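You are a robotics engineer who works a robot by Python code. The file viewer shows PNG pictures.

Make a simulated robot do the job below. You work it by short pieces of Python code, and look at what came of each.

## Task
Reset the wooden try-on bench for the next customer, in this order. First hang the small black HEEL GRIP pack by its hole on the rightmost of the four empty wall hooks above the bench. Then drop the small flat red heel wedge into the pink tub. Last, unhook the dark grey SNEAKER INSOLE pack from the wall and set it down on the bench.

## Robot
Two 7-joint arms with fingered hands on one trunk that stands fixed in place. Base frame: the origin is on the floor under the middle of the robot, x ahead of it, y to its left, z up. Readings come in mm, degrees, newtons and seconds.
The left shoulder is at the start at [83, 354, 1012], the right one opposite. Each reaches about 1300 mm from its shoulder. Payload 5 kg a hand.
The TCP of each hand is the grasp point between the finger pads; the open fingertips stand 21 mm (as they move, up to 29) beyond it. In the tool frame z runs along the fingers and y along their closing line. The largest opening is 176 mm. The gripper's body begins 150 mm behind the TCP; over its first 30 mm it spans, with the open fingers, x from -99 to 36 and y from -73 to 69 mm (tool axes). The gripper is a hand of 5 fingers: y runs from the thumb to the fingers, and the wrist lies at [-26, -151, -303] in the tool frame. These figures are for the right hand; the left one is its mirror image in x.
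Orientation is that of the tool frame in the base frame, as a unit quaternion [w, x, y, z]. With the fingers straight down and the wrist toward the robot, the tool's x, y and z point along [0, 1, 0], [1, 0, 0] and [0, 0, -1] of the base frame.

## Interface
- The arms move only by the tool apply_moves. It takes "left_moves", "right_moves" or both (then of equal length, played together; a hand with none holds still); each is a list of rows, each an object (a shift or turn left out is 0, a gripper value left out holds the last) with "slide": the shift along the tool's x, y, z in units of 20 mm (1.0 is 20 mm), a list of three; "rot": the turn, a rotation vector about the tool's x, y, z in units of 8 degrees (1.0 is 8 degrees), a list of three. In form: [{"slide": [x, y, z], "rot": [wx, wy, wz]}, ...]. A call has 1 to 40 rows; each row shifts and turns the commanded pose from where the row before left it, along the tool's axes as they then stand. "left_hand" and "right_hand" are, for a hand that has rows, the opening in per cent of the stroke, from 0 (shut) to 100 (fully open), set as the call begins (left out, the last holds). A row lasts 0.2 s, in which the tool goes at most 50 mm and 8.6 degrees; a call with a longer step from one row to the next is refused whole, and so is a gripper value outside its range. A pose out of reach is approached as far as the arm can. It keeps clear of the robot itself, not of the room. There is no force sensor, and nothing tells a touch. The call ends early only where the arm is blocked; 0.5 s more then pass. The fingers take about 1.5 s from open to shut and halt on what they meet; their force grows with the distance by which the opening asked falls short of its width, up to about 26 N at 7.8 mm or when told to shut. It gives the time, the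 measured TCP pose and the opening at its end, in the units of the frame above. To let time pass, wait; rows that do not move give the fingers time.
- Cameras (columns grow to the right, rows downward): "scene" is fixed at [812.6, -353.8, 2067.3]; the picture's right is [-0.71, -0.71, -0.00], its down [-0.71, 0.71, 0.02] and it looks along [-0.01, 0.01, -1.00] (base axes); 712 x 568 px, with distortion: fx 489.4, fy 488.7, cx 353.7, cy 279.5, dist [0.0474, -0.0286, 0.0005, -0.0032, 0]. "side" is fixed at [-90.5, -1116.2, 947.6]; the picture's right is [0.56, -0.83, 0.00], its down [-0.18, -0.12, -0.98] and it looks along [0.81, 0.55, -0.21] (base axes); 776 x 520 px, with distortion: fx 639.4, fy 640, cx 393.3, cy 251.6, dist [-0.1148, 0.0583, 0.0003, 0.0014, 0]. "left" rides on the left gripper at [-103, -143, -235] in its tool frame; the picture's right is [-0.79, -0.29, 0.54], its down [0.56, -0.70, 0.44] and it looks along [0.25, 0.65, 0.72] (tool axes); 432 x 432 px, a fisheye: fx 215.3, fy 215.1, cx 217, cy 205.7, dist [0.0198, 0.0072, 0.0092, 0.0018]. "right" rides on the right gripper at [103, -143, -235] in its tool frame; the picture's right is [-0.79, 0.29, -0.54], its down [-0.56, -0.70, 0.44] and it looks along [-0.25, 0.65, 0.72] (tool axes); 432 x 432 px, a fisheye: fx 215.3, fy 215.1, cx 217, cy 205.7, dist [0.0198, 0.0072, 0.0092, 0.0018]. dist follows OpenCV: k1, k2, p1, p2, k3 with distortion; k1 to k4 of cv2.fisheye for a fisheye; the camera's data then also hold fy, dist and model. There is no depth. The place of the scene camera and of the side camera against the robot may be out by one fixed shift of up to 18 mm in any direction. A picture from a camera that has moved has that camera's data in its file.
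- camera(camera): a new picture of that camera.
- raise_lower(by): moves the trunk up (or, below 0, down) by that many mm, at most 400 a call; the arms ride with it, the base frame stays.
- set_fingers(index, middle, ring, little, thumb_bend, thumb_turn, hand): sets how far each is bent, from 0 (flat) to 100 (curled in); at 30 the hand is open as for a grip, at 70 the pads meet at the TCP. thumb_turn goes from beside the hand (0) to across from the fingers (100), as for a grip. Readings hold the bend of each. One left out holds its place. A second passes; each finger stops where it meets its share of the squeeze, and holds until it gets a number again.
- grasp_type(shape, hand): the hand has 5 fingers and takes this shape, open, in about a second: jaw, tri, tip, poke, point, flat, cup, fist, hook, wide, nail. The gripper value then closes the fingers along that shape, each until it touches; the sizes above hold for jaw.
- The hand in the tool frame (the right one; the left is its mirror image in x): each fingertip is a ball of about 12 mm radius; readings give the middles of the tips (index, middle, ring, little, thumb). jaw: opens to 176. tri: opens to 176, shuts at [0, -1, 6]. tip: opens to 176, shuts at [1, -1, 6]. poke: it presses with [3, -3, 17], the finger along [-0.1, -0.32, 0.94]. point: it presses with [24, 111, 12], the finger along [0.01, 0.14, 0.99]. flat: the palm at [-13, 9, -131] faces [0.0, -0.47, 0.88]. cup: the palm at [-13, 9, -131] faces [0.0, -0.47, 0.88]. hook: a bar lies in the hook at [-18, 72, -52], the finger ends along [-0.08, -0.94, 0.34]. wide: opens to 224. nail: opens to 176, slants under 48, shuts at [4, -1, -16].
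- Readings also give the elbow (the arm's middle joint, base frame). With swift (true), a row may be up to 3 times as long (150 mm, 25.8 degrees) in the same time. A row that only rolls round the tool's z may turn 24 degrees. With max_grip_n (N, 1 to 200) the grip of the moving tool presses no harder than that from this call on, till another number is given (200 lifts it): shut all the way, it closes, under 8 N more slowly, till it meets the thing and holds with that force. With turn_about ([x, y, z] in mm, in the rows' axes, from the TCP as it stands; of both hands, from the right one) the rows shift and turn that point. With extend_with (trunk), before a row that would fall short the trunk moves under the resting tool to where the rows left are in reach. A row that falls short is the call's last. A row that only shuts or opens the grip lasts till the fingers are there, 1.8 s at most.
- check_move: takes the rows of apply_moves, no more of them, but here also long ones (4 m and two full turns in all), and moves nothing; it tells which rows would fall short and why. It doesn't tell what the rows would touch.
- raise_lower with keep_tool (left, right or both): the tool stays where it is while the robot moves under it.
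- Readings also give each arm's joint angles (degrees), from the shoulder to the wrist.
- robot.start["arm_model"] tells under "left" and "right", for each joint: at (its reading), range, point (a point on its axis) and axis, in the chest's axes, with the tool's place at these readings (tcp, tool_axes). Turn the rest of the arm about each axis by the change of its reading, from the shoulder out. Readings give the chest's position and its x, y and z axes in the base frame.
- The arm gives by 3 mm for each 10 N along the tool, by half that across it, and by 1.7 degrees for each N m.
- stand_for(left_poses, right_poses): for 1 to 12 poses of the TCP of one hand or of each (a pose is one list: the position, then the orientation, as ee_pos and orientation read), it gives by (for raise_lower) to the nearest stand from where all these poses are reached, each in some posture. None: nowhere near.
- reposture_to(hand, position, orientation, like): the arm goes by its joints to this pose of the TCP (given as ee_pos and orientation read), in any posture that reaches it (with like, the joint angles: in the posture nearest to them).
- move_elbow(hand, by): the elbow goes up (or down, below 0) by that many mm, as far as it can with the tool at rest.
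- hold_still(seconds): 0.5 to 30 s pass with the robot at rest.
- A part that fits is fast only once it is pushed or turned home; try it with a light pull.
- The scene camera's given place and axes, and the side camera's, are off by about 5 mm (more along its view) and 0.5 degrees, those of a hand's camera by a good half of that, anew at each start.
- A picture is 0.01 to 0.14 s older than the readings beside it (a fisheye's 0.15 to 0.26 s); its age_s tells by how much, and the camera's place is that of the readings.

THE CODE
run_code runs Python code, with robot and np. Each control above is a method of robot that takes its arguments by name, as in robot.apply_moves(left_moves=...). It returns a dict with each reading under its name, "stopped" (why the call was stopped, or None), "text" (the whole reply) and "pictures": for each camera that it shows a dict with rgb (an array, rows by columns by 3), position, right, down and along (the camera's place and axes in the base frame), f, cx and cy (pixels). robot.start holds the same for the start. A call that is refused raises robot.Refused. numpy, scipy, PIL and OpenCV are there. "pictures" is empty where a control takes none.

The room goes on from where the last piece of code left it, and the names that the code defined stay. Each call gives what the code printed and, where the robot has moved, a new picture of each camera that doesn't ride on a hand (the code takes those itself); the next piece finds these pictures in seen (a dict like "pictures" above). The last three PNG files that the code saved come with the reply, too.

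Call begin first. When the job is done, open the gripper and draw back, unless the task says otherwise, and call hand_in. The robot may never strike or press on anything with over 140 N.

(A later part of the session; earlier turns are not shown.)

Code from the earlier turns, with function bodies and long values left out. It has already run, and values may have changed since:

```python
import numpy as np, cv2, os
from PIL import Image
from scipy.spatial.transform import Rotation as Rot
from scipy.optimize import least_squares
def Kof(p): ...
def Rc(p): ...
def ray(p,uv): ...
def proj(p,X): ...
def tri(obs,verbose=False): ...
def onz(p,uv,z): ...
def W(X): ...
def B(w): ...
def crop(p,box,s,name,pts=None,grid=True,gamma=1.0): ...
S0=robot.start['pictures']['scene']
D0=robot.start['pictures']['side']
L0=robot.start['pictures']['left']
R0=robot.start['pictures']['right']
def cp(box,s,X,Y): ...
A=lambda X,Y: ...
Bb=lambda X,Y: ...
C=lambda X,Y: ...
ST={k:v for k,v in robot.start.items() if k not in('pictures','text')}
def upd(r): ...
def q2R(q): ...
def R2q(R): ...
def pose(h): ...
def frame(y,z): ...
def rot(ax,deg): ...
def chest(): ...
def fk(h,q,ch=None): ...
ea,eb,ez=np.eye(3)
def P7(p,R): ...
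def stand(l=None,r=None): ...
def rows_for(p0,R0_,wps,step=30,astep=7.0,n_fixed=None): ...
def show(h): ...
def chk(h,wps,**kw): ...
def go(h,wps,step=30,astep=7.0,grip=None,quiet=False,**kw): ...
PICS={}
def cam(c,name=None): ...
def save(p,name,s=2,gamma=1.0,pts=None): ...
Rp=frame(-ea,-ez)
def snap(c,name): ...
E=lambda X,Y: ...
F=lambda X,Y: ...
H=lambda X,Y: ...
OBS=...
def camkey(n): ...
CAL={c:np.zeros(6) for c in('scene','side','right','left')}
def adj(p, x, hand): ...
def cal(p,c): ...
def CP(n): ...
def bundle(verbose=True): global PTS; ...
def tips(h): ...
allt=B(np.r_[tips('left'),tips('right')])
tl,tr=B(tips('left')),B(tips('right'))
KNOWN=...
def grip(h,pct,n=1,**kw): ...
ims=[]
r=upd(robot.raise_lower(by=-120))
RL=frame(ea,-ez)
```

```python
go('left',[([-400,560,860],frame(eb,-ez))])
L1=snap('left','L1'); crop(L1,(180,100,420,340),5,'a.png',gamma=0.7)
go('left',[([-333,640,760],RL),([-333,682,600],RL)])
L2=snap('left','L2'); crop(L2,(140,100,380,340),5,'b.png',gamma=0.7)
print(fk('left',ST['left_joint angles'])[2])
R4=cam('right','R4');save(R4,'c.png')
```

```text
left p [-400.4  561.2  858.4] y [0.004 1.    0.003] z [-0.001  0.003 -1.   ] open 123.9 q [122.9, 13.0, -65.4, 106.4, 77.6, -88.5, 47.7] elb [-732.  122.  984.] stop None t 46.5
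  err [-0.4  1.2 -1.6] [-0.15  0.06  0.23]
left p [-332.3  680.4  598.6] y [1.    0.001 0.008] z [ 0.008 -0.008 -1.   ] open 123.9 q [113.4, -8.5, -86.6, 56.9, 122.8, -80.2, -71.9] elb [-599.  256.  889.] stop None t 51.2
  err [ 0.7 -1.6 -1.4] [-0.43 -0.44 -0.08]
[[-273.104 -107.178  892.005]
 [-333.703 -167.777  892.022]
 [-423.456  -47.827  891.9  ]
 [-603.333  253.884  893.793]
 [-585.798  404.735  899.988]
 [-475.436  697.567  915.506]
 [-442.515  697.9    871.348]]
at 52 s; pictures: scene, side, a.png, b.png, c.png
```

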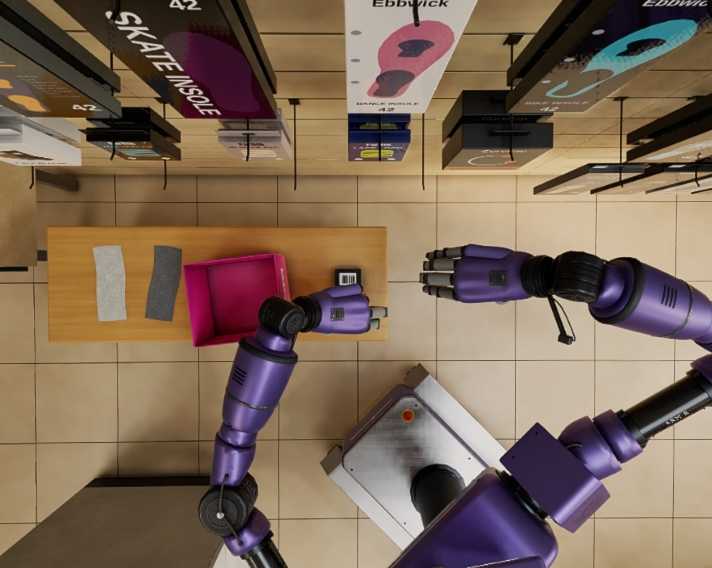

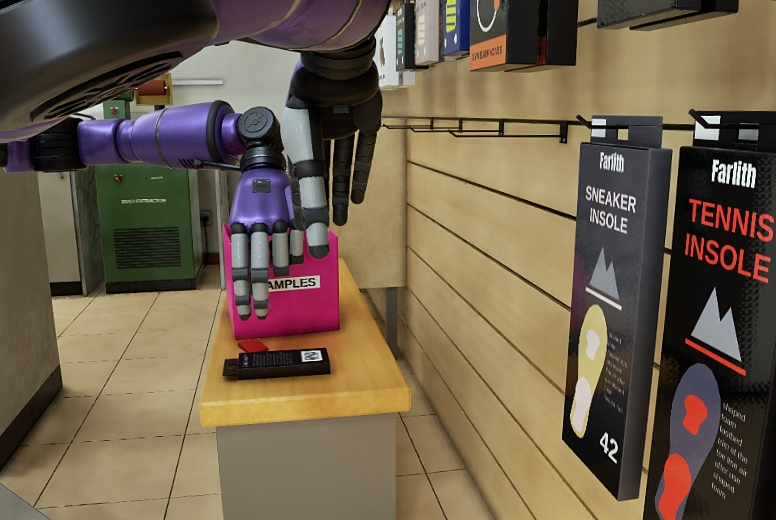

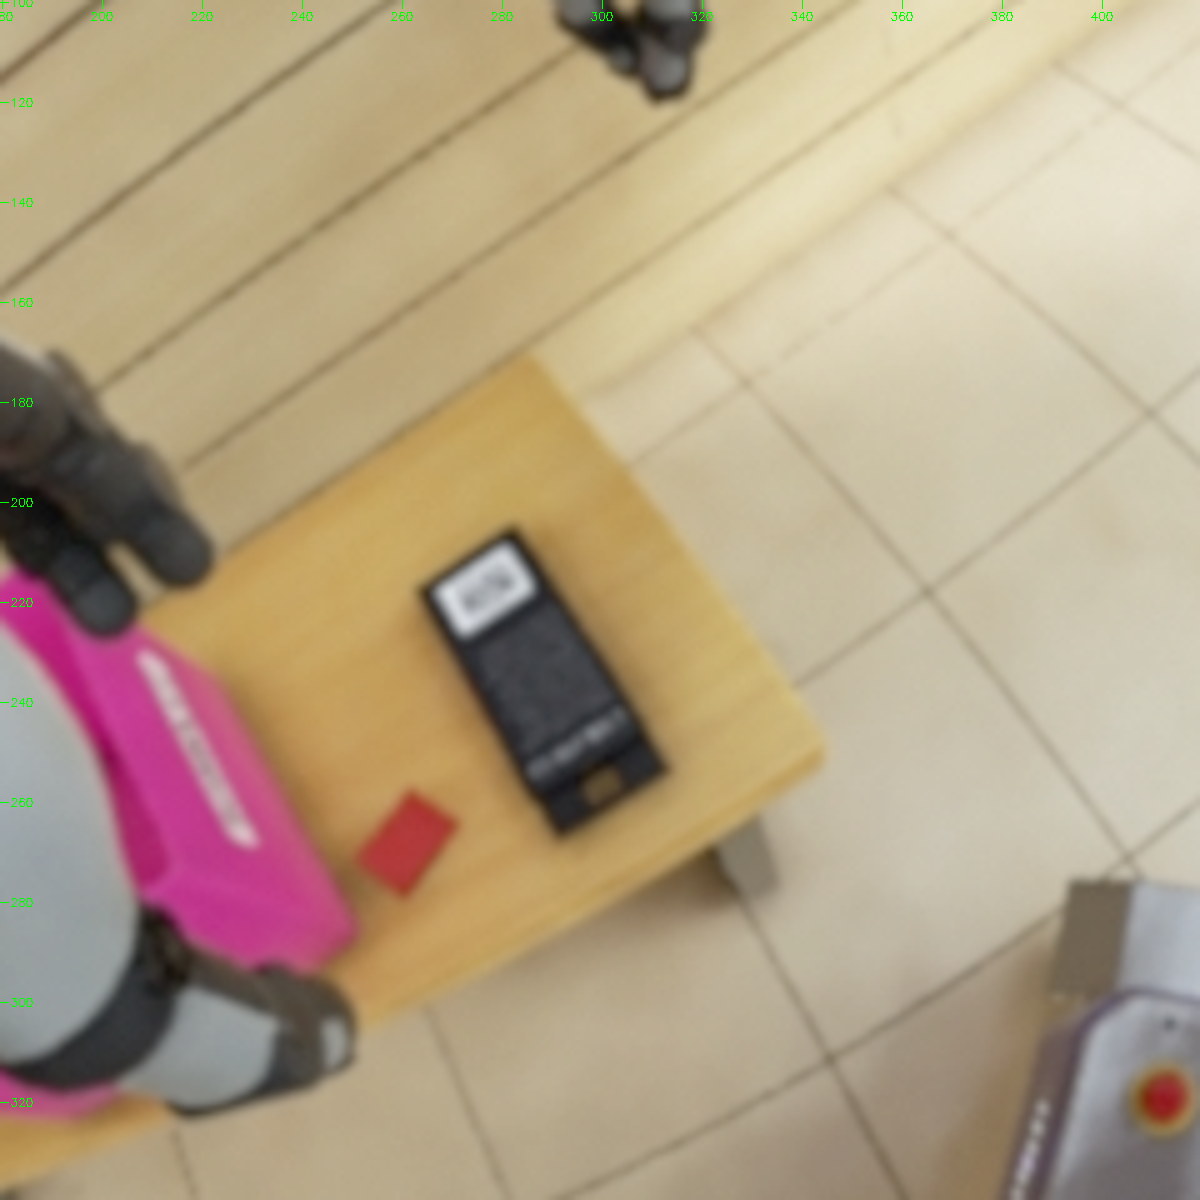

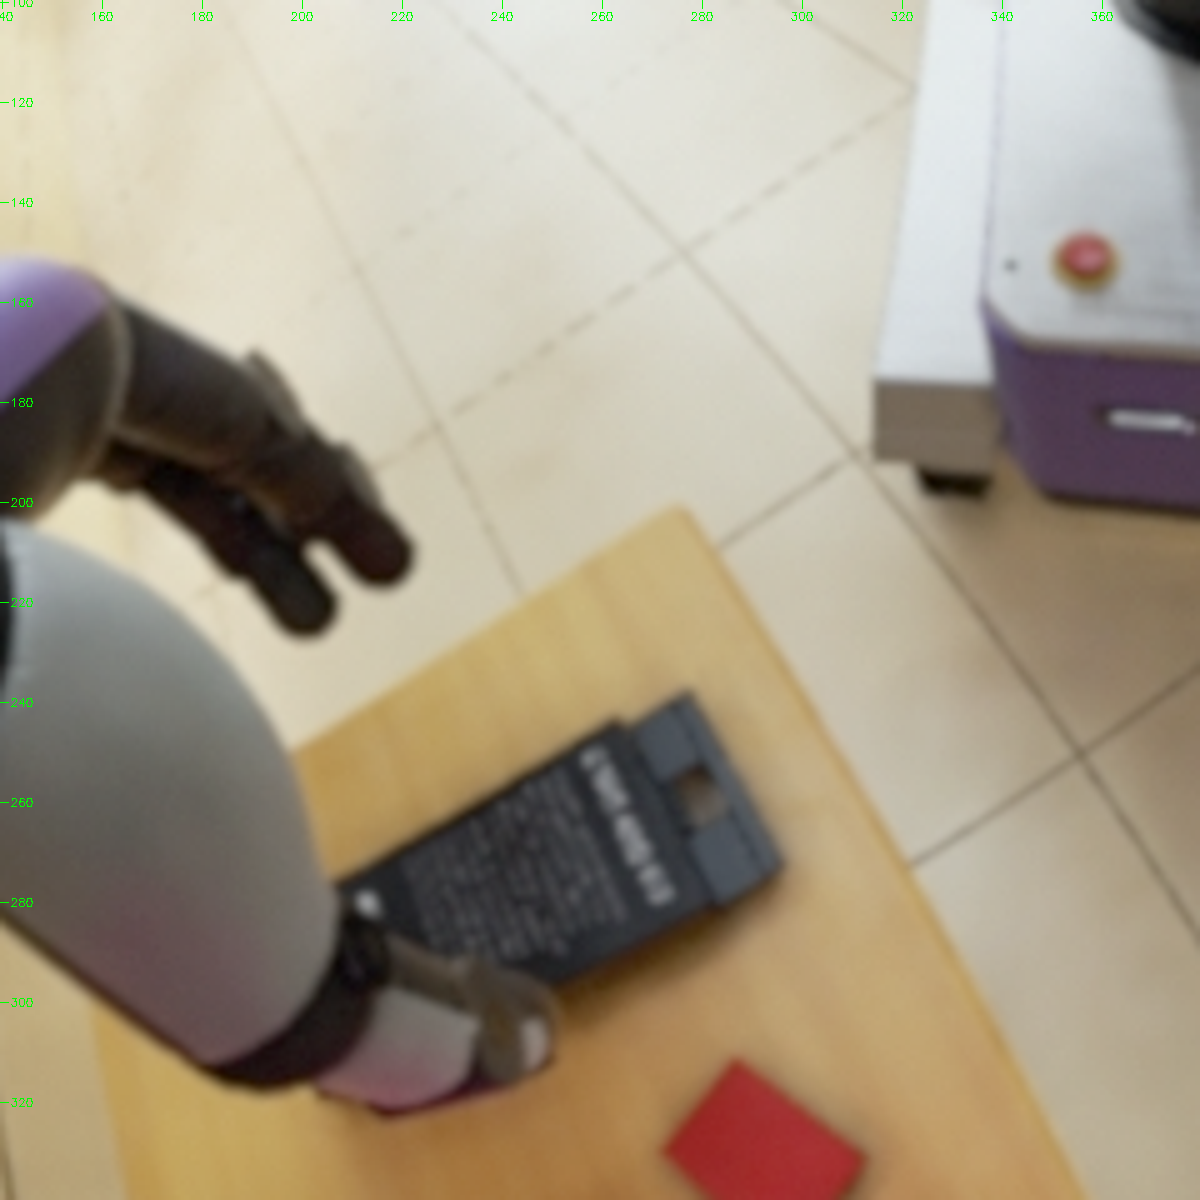

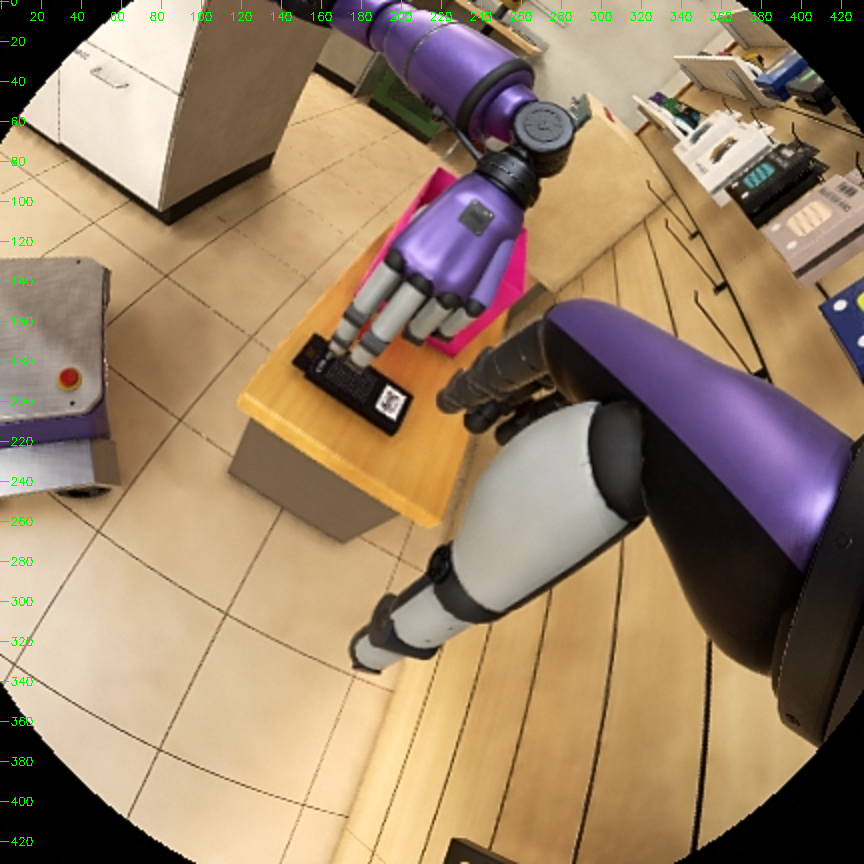

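```python
G=lambda X,Y:cp((180,100),5,X,Y); G2=lambda X,Y:cp((140,100),5,X,Y)
def add(n,d):
    for k,uv in d.items(): OBS.setdefault(k,{})[n]=uv
add('L1',dict(pk_fl=G(417,590),pk_fr=G(516,525),tab_l=G(560,839),tab_r=G(670,770),w_a=G(411,789),w_d=G(458,823),w_c=G(403,898),w_b=G(355,859),lab_fl=G(433,591),lab_fr=G(510,540),lab_nr=G(539,592),lab_nl=G(463,641)))
add('L2',dict(tab_r=G2(691,689),tab_l=G2(786,865),pk_nr=G2(614,718),w_d=G2(737,1057),w_a=G2(661,1151),w_c=G2(868,1158)))
add('L2',dict(h1=G2(703,765),h2=G2(725,811),h3=G2(689,832),h4=G2(668,785)))
add('R2',dict(h1=E(176,622),h2=E(211,571),h3=E(242,593),h4=E(206,644)))
add('S0',dict(h1=A(644,797),h2=A(583,797),h3=A(583,752),h4=A(644,752)))
bundle()
go('left',([-333,682,502],RL),step=20)
L3=snap('left','L3'); 
pk=[PTS[k] for k in('pk_fl','pk_fr','pk_nl','pk_nr','tab_l','tab_r')]
crop(L3,(140,100,380,340),5,'b.png',gamma=0.7,pts=proj(CP('L3'),B(np.r_[pk,tips('left')])))
R5=cam('right','R5');crop(R5,(120,40,300,240),5,'c.png',gamma=0.7,pts=proj(CP('R5'),B(np.r_[pk,tips('left')])))
PICS['D5']=cam('side');crop(PICS['D5'],(170,130,370,400),4,'a.png',gamma=0.7,pts=proj(CP('D5'),B(np.r_[pk,tips('left')])))
```

```text
{'scene': array([-8.229, -9.365, -2.795, -0.452,  0.127,  0.334]), 'side': array([-6.701, -1.171, -9.881,  0.059, -0.018,  0.06 ]), 'right': array([ 1.565, -4.029,  1.035, -0.237, -0.028,  0.322]), 'left': array([ 1.533, -0.758, -2.641,  0.213,  0.091,  0.147])} [-6.603 -4.056 -5.094] cost 64.04171870606838 339
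pk_fl [-373.   820.1  472.6] {'S0': [0.4, 0.3], 'D0': [-0.1, 0.3], 'R2': [0.3, -0.3], 'R3': [-0.0, -0.1], 'R1': [-0.1, 0.2], 'R0': [0.4, -0.2], 'L1': [-0.2, -0.1]}
pk_nl [-373.8  645.9  473.2] {'S0': [0.4, -0.1], 'D0': [-0.0, 0.2], 'R2': [0.3, -0.0], 'R3': [0.3, -0.2], 'R1': [-0.5, -0.0], 'R0': [-0.2, 0.1]}
pk_fr [-292.   819.2  472.3] {'S0': [-0.5, 0.4], 'D0': [-0.1, 0.1], 'R2': [0.0, 0.3], 'L1': [-0.3, -0.1]}
pk_nr [-290.1  646.5  472.7] {'S0': [0.4, -0.4], 'D0': [0.1, 0.4], 'R3': [1.0, -0.5], 'L2': [0.3, -0.4]}
pk_frb [-291.1  820.8  450.7] {'D0': [0.1, -0.1], 'R3': [0.3, 0.1], 'R2': [-0.5, -0.0]}
pk_nrb [-292.   645.5  450.5] {'D0': [0.2, 0.0], 'R3': [-0.1, -0.0], 'R2': [-0.0, -0.1]}
tab_l [-372.5  618.   462.8] {'S0': [0.4, -0.0], 'D0': [0.1, -0.0], 'R2': [-0.6, 0.2], 'R3': [0.2, -0.4], 'R1': [-0.5, 0.1], 'R0': [0.4, -0.2], 'L1': [-0.4, 0.3], 'L2': [-0.0, 0.3]}
tab_r [-293.1  617.4  462.5] {'S0': [-0.4, -0.0], 'D0': [-0.3, -0.7], 'R2': [0.0, 0.1], 'R3': [0.1, 0.1], 'R1': [-0.4, 0.6], 'R0': [0.4, 0.1], 'L1': [0.3, 0.2], 'L2': [0.1, 0.2]}
lab_nl [-361.3  768.1  472.8] {'S0': [0.2, -0.2], 'D0': [0.0, 0.5], 'R2': [0.1, -0.3], 'R3': [0.1, -0.3], 'R1': [-0.1, -0.3], 'R0': [0.2, 0.4], 'L1': [0.1, -0.8]}
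lab_fl [-361.5  808.3  473.2] {'S0': [0.1, 0.3], 'D0': [-0.2, 0.2], 'R2': [0.3, -0.0], 'R3': [0.4, -0.1], 'R1': [-0.1, 0.4], 'R0': [0.4, -0.2], 'L1': [0.8, 0.3]}
lab_fr [-304.2  808.4  473.7] {'S0': [0.0, 0.0], 'D0': [0.1, -0.4], 'R2': [-0.2, 0.0], 'R3': [0.1, 0.1], 'R1': [-0.4, 0.3], 'R0': [0.4, -0.0], 'L1': [-0.7, 1.0]}
lab_nr [-305.1  767.2  473. ] {'S0': [-0.2, 0.0], 'D0': [0.1, -0.1], 'R2': [-0.3, 0.1], 'R3': [-0.2, 0.1], 'R1': [-0.4, -0.1], 'R0': [0.5, -0.4], 'L1': [-0.8, -0.3]}
w_a [-441.8  703.9  453.1] {'S0': [-0.1, 0.3], 'D0': [-0.1, 0.1], 'R2': [-0.3, -0.4], 'R3': [0.2, 0.0], 'R1': [-0.2, 0.6], 'R0': [0.7, -0.1], 'L1': [0.1, -0.2], 'L2': [-0.1, 0.2]}
w_b [-496.8  678.6  457.6] {'S0': [-0.4, 0.1], 'D0': [-1.1, -0.3], 'R2': [-0.1, 1.2], 'R3': [0.4, -0.1], 'R1': [-0.3, 0.9], 'R0': [0.8, 0.1], 'L1': [-0.3, 0.2]}
w_c [-475.6  638.5  460. ] {'S0': [-0.2, -0.0], 'D0': [-0.3, 0.2], 'R2': [-0.1, -0.0], 'R3': [-0.4, -0.4], 'R1': [-0.0, 0.2], 'R0': [-0.0, -0.2], 'L1': [0.0, -0.3], 'L2': [-0.3, 0.4]}
w_d [-422.8  665.1  452.6] {'S0': [-0.1, -0.1], 'R2': [-0.2, -0.1], 'R3': [0.3, 0.1], 'R1': [-0.1, 0.0], 'R0': [-0.2, -0.2], 'L1': [0.6, -0.1], 'L2': [-0.1, 0.1]}
hook4 [-147.7 1007.   911.9] {'S0': [0.1, -0.1], 'D0': [-0.2, 0.7], 'R0': [0.0, 1.5], 'R1': [1.6, -0.3]}
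hook3 [-448.9 1008.6  914.7] {'S0': [0.0, -0.1], 'R0': [-0.1, -0.0]}
hook2 [-749.2 1009.8  915.2] {'S0': [0.2, -0.4], 'R0': [-0.1, -0.4], 'R1': [-0.4, -0.2]}
sn_tip [ 299.8 1005.2  937.4] {'S0': [0.0, 0.0], 'D0': [0.0, -0.0], 'R0': [-0.1, -0.0]}
tub_nr [-516.5  633.9  669.3] {'S0': [-0.1, 0.0], 'D0': [1.1, -0.1], 'R0': [-0.2, -0.0], 'R1': [-0.7, -0.0]}
tub_fr [-540.3  866.6  670.2] {'S0': [-0.3, 0.0], 'D0': [-0.2, -0.7], 'R0': [0.7, 0.6], 'R3': [-0.4, 0.2]}
tub_fl [-795.   837.2  668.5] {'S0': [-0.1, 0.3], 'D0': [0.7, -0.1], 'R0': [0.1, 0.1], 'R1': [-0.8, 0.3], 'R2': [0.1, -0.3]}
tub_nl [-767.9  601.9  669.6] {'S0': [-0.0, 0.1], 'D0': [0.1, -0.1], 'R0': [-0.3, -0.1], 'R1': [-0.1, 0.3]}
tub_nrb [-518.8  631.1  450.2] {'D0': [0.4, -0.0], 'R0': [0.1, -0.9], 'R1': [-0.6, -0.1], 'R2': [-0.0, 0.1], 'R3': [-0.2, -0.2]}
tub_frb [-542.   866.6  452.3] {'D0': [-0.1, 0.0], 'R0': [0.1, -0.2], 'R1': [-0.8, 0.1], 'R3': [0.5, 0.1]}
h1 [-322.3  627.1  463. ] {'L2': [0.0, -0.1], 'R2': [-0.1, -0.1], 'S0': [-0.1, -0.5]}
h2 [-343.6  627.2  465.9] {'L2': [0.2, -0.1], 'R2': [0.1, -0.1], 'S0': [0.1, -0.4]}
h3 [-343.6  641.7  466.8] {'L2': [0.3, -0.3], 'R2': [1.0, 0.1], 'S0': [0.1, 0.2]}
h4 [-322.   641.2  464.3] {'L2': [0.3, -0.4], 'R2': [0.8, 0.1], 'S0': [-0.0, 0.2]}
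D3 [ 0.339 -0.467]
D3 [ 0.022 -0.207]
D3 [-0.572  0.02 ]
D3 [-0.063  0.7  ]
D3 [-0.159 -0.37 ]
left p [-333.5  683.   500.8] y [ 1.    -0.    -0.003] z [-0.003 -0.003 -1.   ] open 123.9 q [107.9, -8.8, -90.3, 56.0, 120.0, -75.9, -75.5] elb [-595.  255.  841.] stop None t 53.8
  err [-0.5  1.  -1.2] [ 0.17 -0.19  0.03]
at 54 s; pictures: scene, side, b.png, c.png, a.png
```

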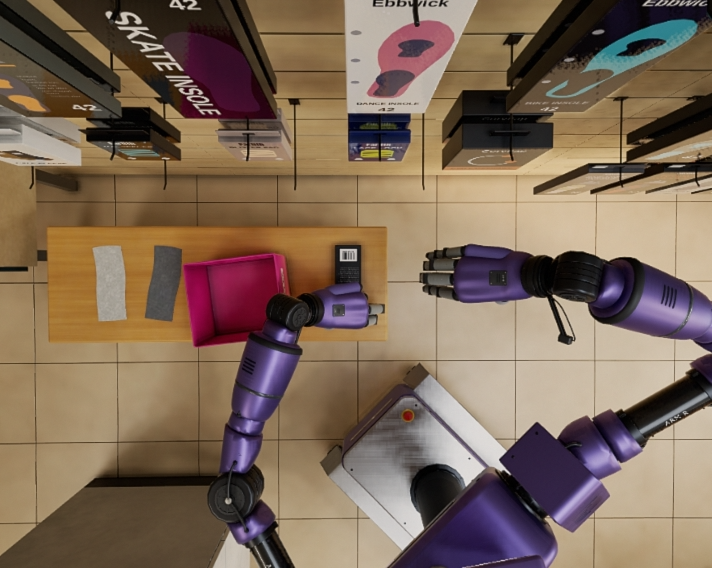

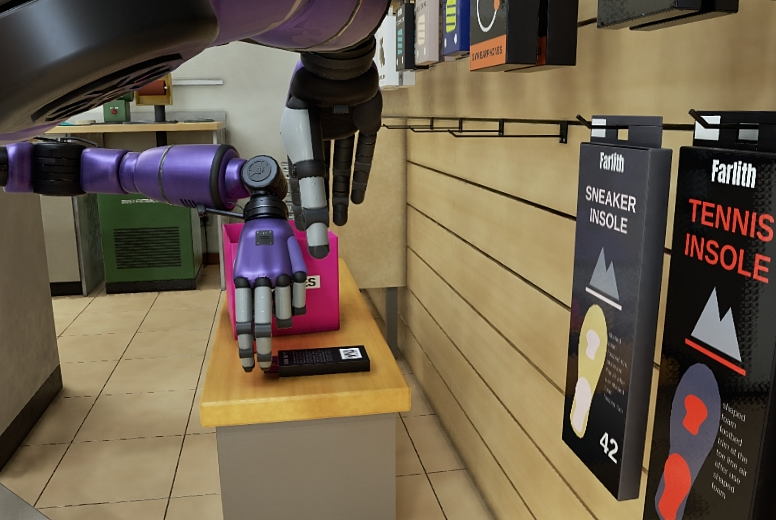

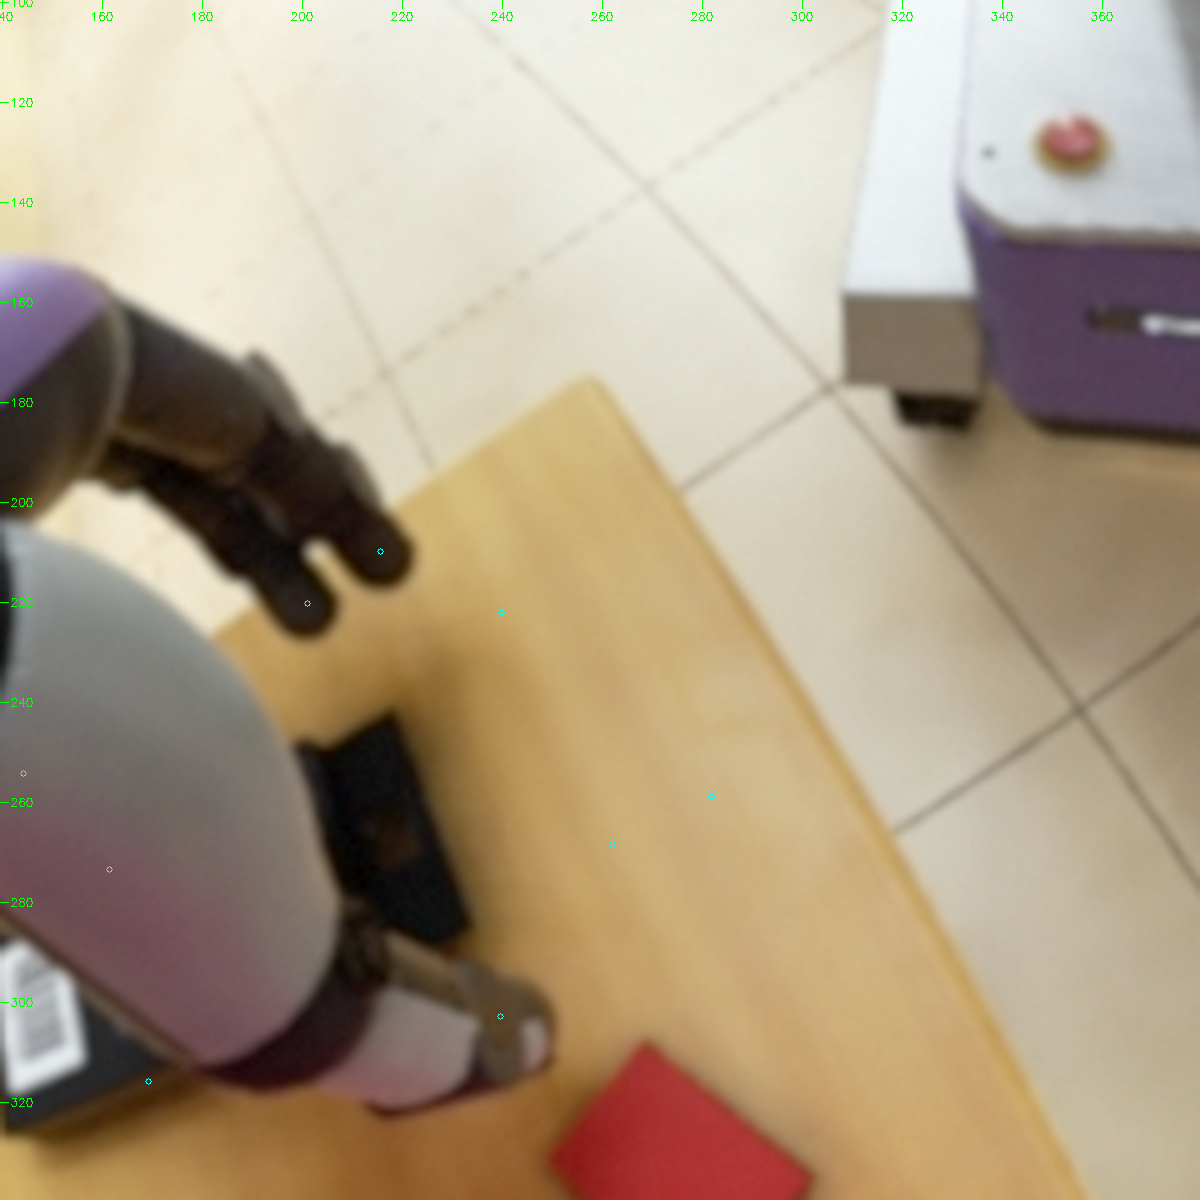

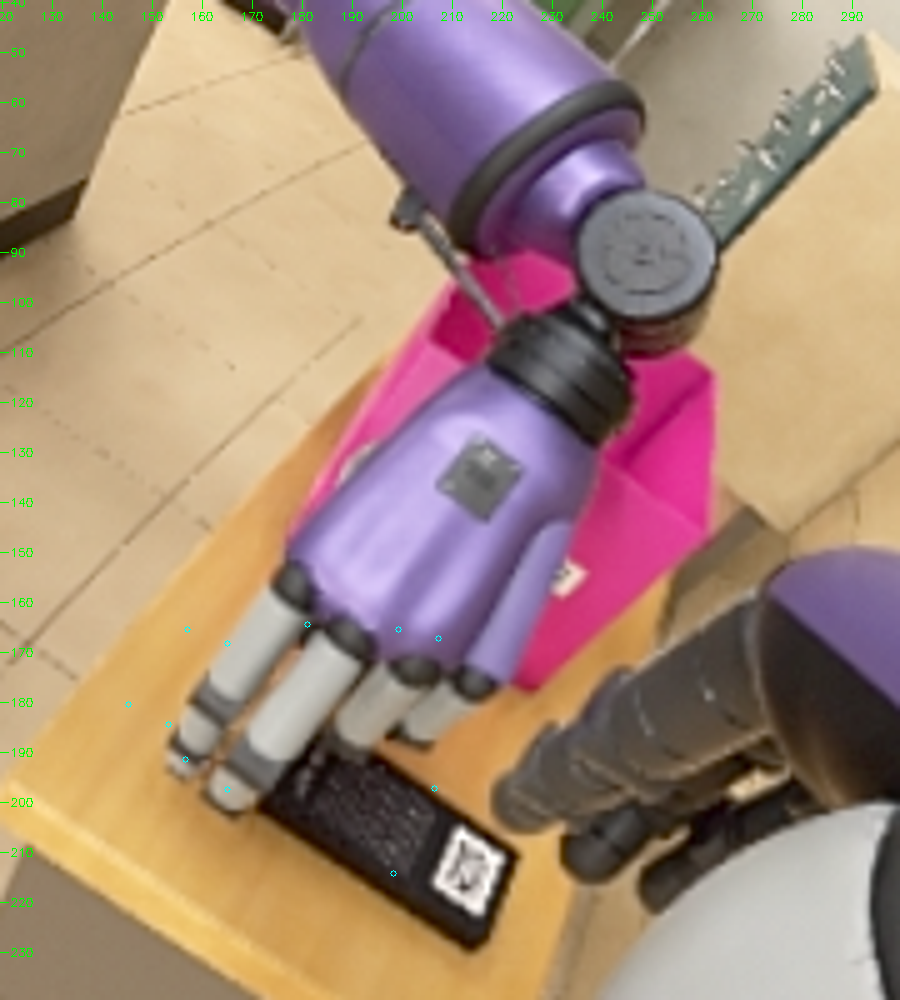

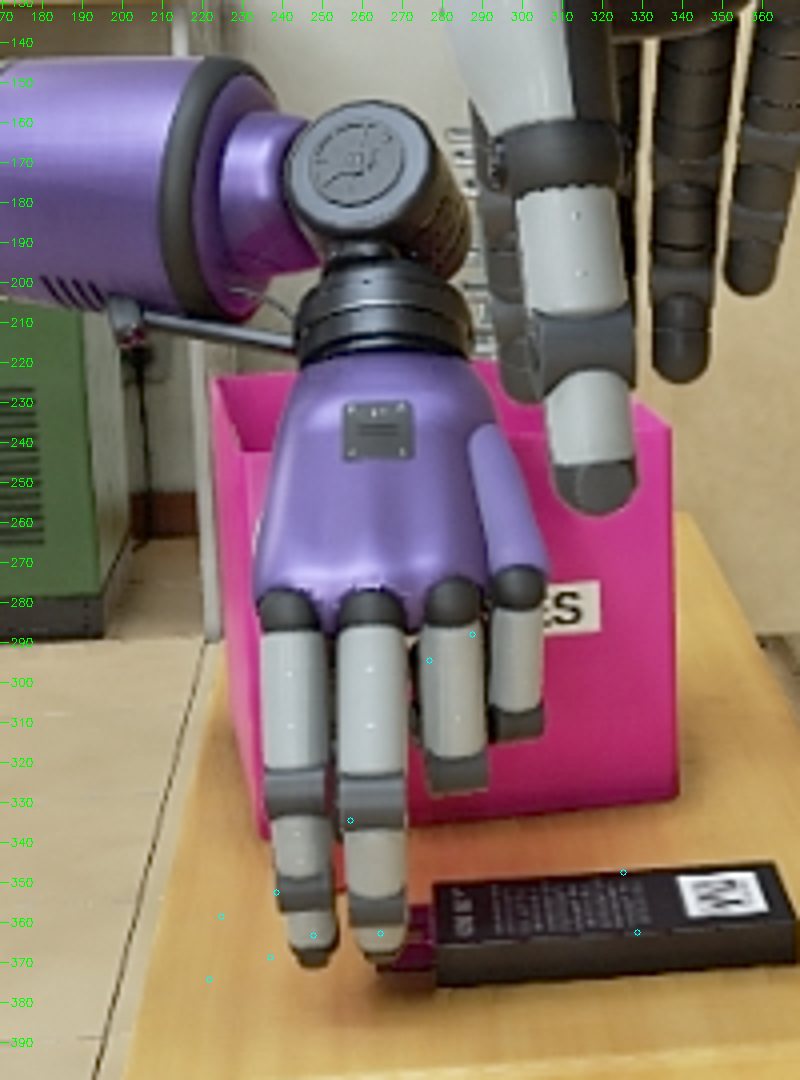

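```python
upd(robot.hold_still(seconds=2))
PICS['S6']=cam('scene');PICS['D6']=cam('side');R6=cam('right','R6')
crop(PICS['S6'],(280,220,400,350),8,'a.png',gamma=0.7)
crop(PICS['D6'],(190,310,420,440),5,'b.png',gamma=0.7)
print(np.abs(PICS['D6']['rgb'][330:400,250:400].astype(int)-PICS['D5']['rgb'][330:400,250:400]).max())
for b in(750,760,780):
    print(b,stand(l=[([-333,b,471],RL)]))
chk('left',[([-333,758,510],RL),([-333,758,471],RL)])
```

```text
15
750 by: None
760 by: None
780 by: None
5 left hand would fall short: row 3, 5 (row 3: joint 2 at its end (1 is at the shoulder); short by 9.0 mm and 0.0 degrees; the last pose is in reach with the trunk moved by -50.0 mm; with extend_with the robot looks for a place from which the rows are in reach)
left fingertips at the last pose, as now bent (base frame): [[709.0, -342.0, 465.0], [731.0, -363.0, 465.0], [811.0, -322.0, 569.0], [827.0, -335.0, 580.0], [825.0, -247.0, 467.0]]
at 56 s; pictures: scene, side, a.png, b.png
```

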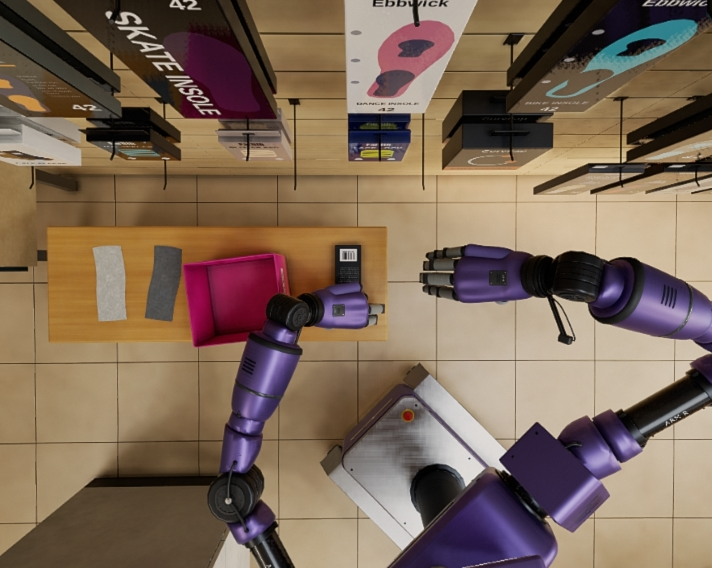

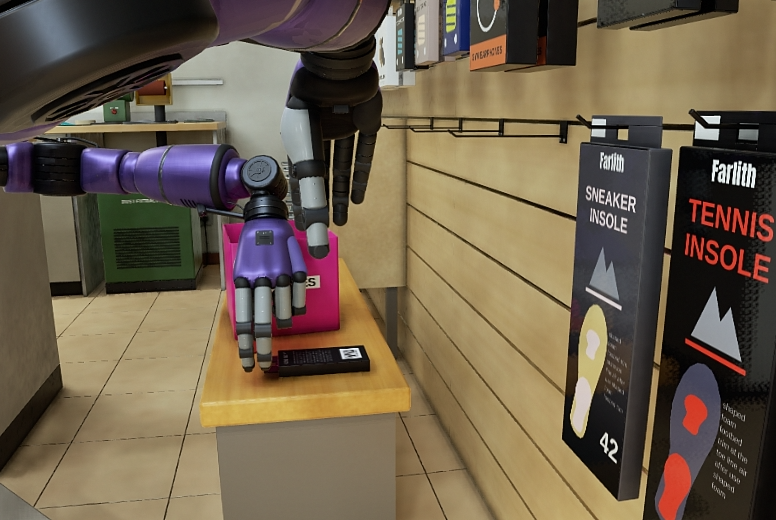

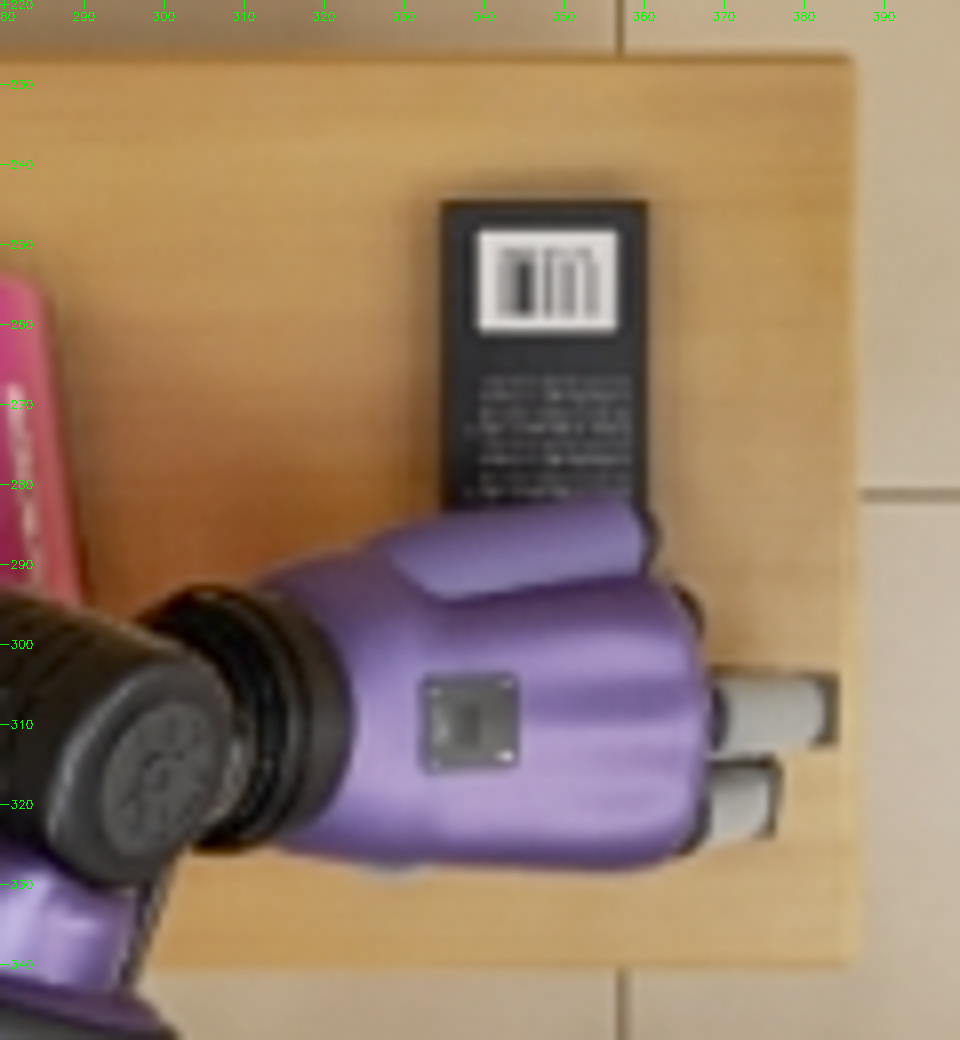

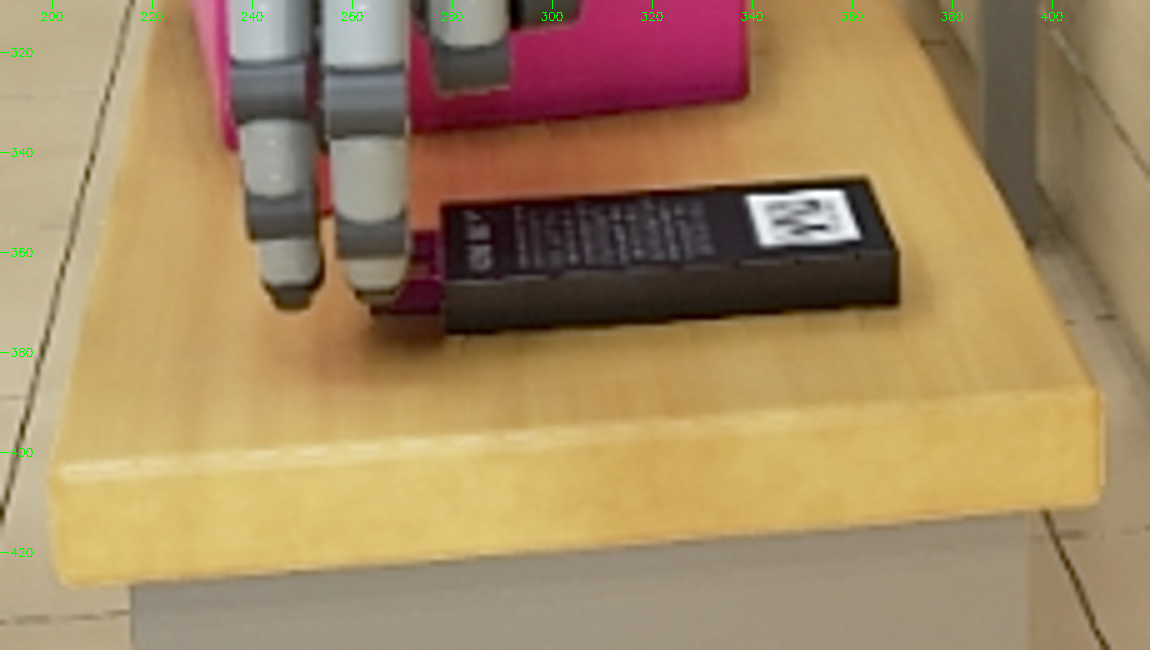

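```python
A6=lambda X,Y:cp((280,220),8,X,Y)
for o in([(CP('S6'),A6(441,200)),(CP('D6'),Bb(866,176))],[(CP('S6'),A6(649,200)),(CP('D6'),Bb(898,249))]): print(W(tri(o,True)))
print(W(onz(CP('D6'),Bb(443,281),472.8)),W(onz(CP('D6'),Bb(442,204),472.8)))
go('left',([-333,683,530],RL))
r=upd(robot.raise_lower(by=-52,keep_tool='left'));show('left');show('right');print(ST['trunk travel left (down, up)'],ST['chest position'])
chk('left',[([-332,758,520],RL),([-332,758,471],RL)])
```

```text
res [[-0.0, 0.3], [0.5, -0.0]]
[-373.788  898.086  473.247]
res [[-0.0, 0.2], [0.4, -0.0]]
[-289.404  897.882  474.246]
[-292.415  722.795  472.8  ] [-374.57  724.    472.8 ]
left p [-332.5  683.3  528.9] y [ 1.    -0.003 -0.005] z [-0.005  0.007 -1.   ] open 123.9 q [109.3, -8.2, -88.7, 57.5, 119.7, -76.7, -74.1] elb [-601.  254.  851.] stop None t 57.0
  err [ 0.5  0.3 -1.1] [0.28 0.38 0.18]
left p [-334.4  684.   530.8] y [ 1.    -0.    -0.002] z [-0.002  0.006 -1.   ] open 123.9 q [116.8, -7.1, -86.6, 61.4, 120.7, -77.9, -69.9] elb [-626.  262.  828.] stop None t 58.5
right p [-18.5 779.3 728.1] y [-1.     0.    -0.002] z [ 0.002  0.001 -1.   ] open 176.0 q [78.4, 110.3, -31.2, 127.6, 125.6, -62.6, -21.6] elb [560. 614. 959.] stop None t 58.5
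[-3.0, 798.0] [131.5, 0.2, 842.7]
5 every row is in reach
left fingertips at the last pose, as now bent (base frame): [[707.0, -343.0, 463.0], [729.0, -364.0, 463.0], [809.0, -323.0, 567.0], [825.0, -336.0, 578.0], [823.0, -248.0, 465.0]]
at 58 s; pictures: scene, side
```

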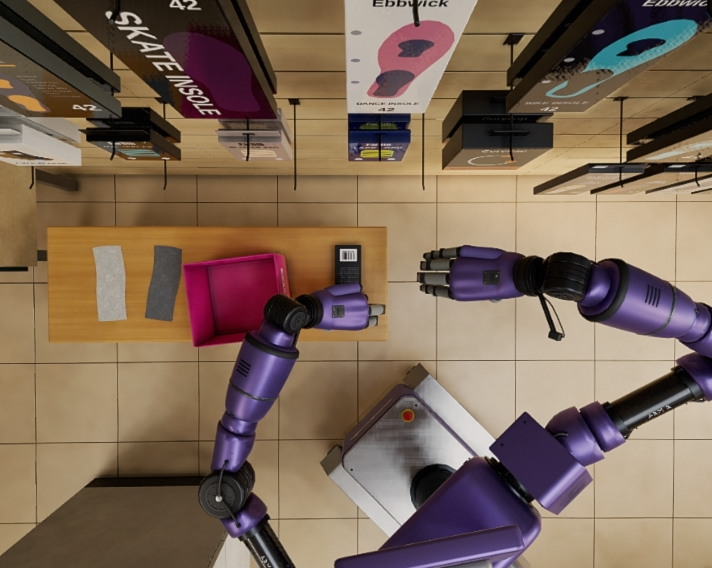

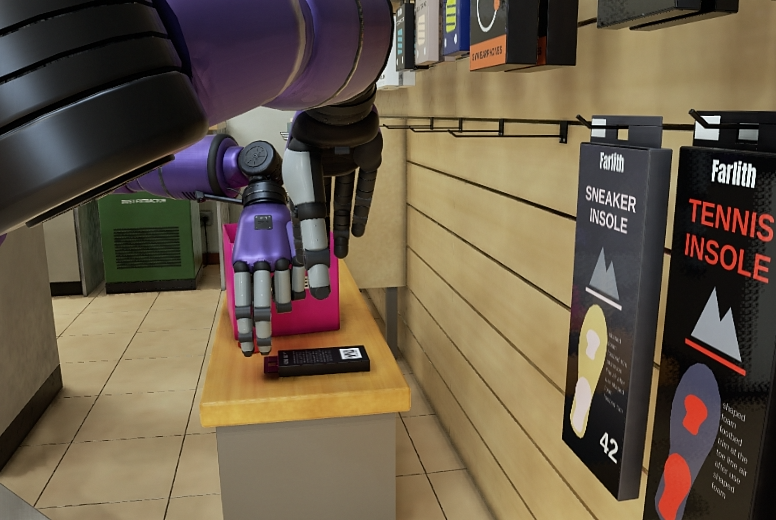

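```python
go('left',[([-332,759,520],RL),([-332,759,490],RL)],step=15)
pk=np.array([[-373.5,898,473],[-291.5,898,473],[-373.5,724,473],[-291.5,724,473],[-372.5,696,463],[-292.5,696,463]])
L4=snap('left','L4'); 
crop(L4,(140,140,380,380),4,'b.png',gamma=0.7,pts=proj(CP('L4'),B(np.r_[pk,tips('left')])))
R5=cam('right','R5');crop(R5,(120,40,300,240),5,'c.png',gamma=0.7,pts=proj(CP('R5'),B(np.r_[pk,tips('left')])))
```

```text
left p [-331.6  759.1  489.6] y [ 1.    -0.    -0.001] z [-0.001 -0.003 -1.   ] open 123.9 q [114.0, -21.1, -85.0, 33.7, 118.4, -84.3, -82.2] elb [-517.  317.  804.] stop None t 60.9
  err [ 0.4  0.1 -0.4] [ 0.06 -0.15  0.03]
at 61 s; pictures: scene, side, b.png, c.png
```

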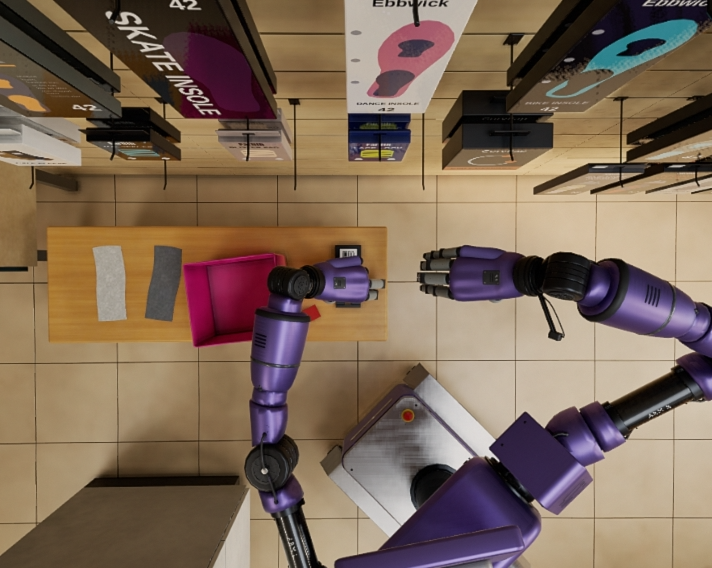

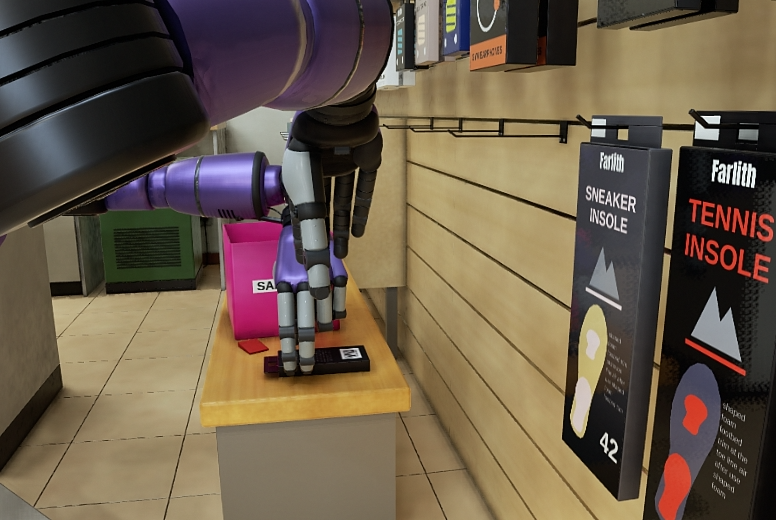

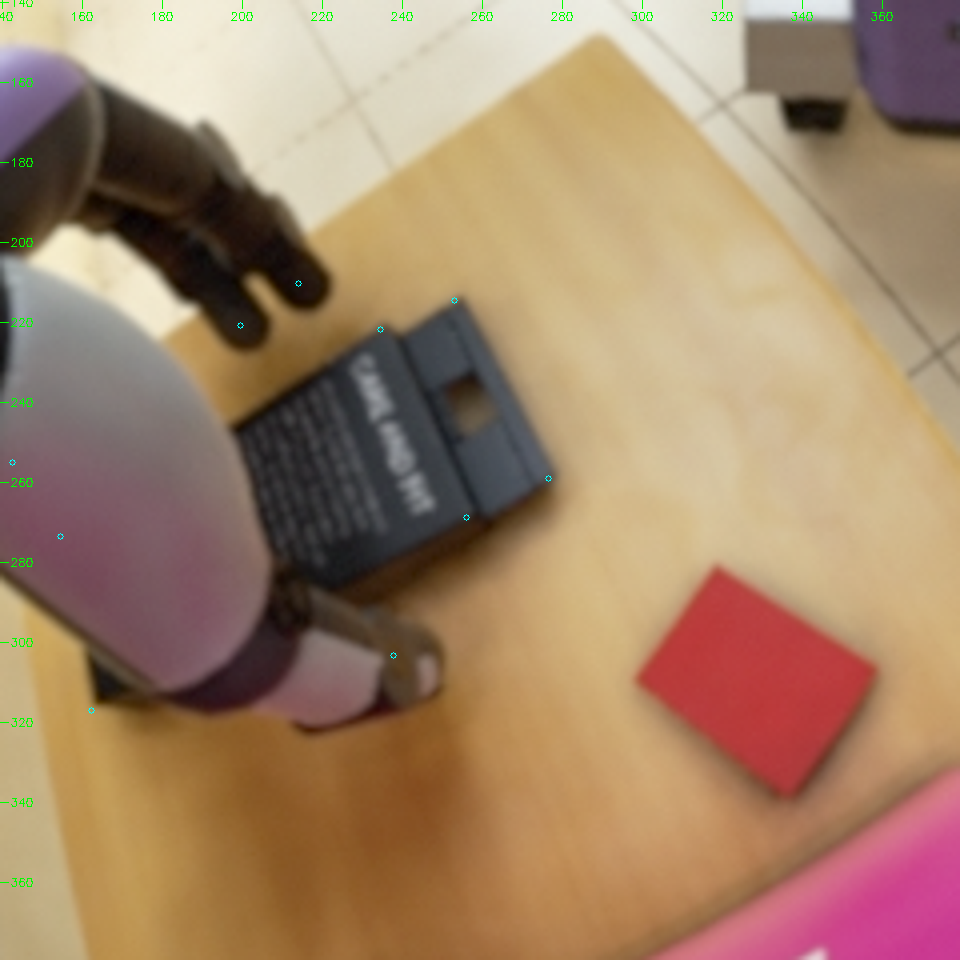

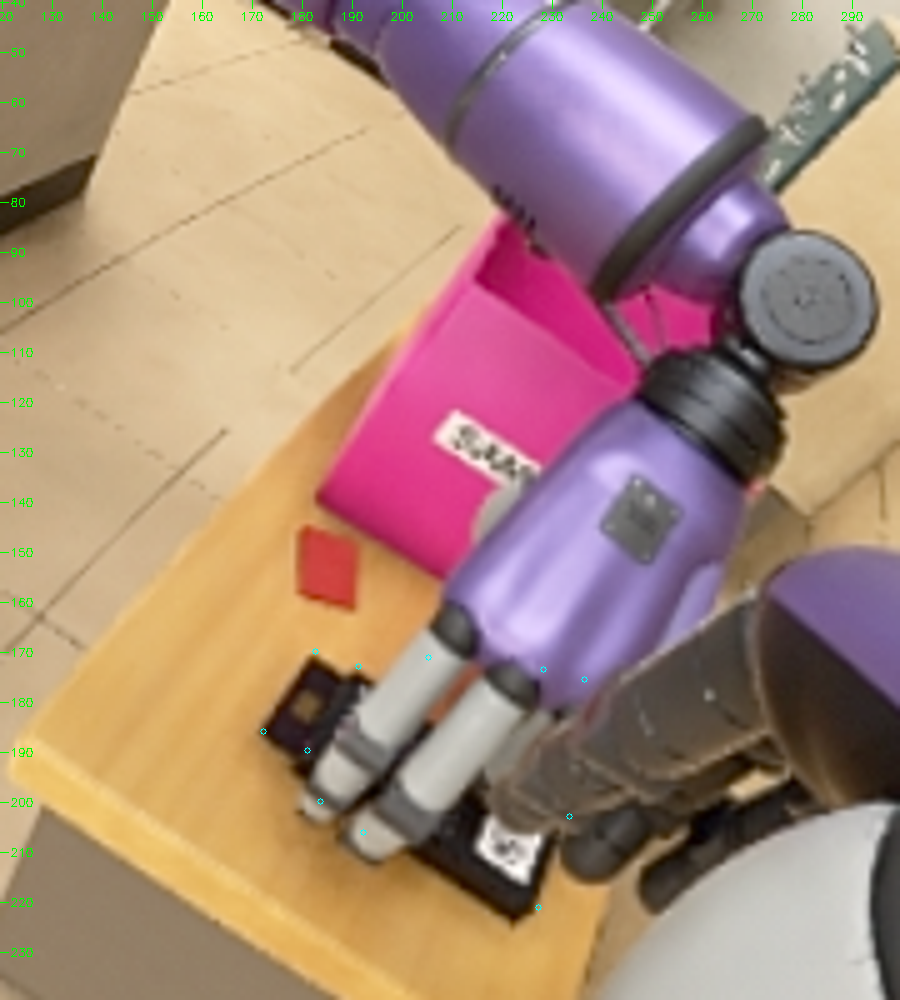

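```python
go('left',([-332,758.5,471.5],RL),step=8)
grip('left',55,2)
grip('left',0,1,max_grip_n=15)
upd(robot.hold_still(seconds=0.5));show('left');print(tips('left'))
GL0=pose('left')
go('left',([-332,755,497],RL),step=8)
print(ST['left_fingertips'])
L5=snap('left','L5'); crop(L5,(140,140,380,380),4,'b.png',gamma=0.7)
PICS['D7']=cam('side');crop(PICS['D7'],(220,280,400,400),6,'a.png',gamma=0.7)
```

```text
left p [-332.6  756.3  471.7] y [ 1.    -0.     0.002] z [ 0.002 -0.004 -1.   ] open 123.9 q [112.9, -21.1, -86.9, 33.3, 119.6, -83.2, -83.5] elb [-514.  316.  804.] stop None t 62.4
  err [-0.6 -2.2  0.2] [-0.09 -0.21  0.03]
left tri open 97.6 [[-15.1, 60.5, 6.9], [14.3, 61.6, 7.4], [43.4, -12.4, -96.8], [62.6, -13.7, -107.7], [0.1, -65.3, 5.3]] [48.0, 48.0, 95.0, 96.0, 49.0, 100.0] None
left tri open 78.0 [[-14.6, 50.8, 6.9], [14.9, 52.0, 6.3], [42.8, -12.1, -106.1], [63.4, -12.8, -116.2], [0.5, -54.2, 5.4]] [52.0, 52.0, 98.0, 100.0, 52.0, 100.0] None
left p [-332.7  756.3  471.5] y [ 1.    -0.    -0.001] z [-0.001 -0.003 -1.   ] open 78.2 q [113.0, -21.2, -86.9, 33.3, 119.5, -83.1, -83.4] elb [-514.  316.  802.] stop None t 65.7
[[-281.908  741.608  464.583]
 [-282.293  771.609  464.805]
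 [-343.75   800.45   583.897]
 [-343.631  820.273  592.845]
 [-386.899  756.763  466.157]]
left p [-332.3  756.4  495.7] y [ 1.     0.001 -0.003] z [-0.003 -0.003 -1.   ] open 78.2 q [114.3, -20.7, -85.5, 34.5, 119.3, -84.1, -81.9] elb [-517.  314.  811.] stop None t 66.9
  err [-0.3  1.4 -1.3] [ 0.17 -0.19 -0.08]
[[-14.6, 50.8, 6.9], [15.4, 50.4, 6.6], [43.8, -8.3, -114.0], [65.0, -8.8, -123.3], [0.5, -54.2, 5.4]]
at 67 s; pictures: scene, side, b.png, a.png
```

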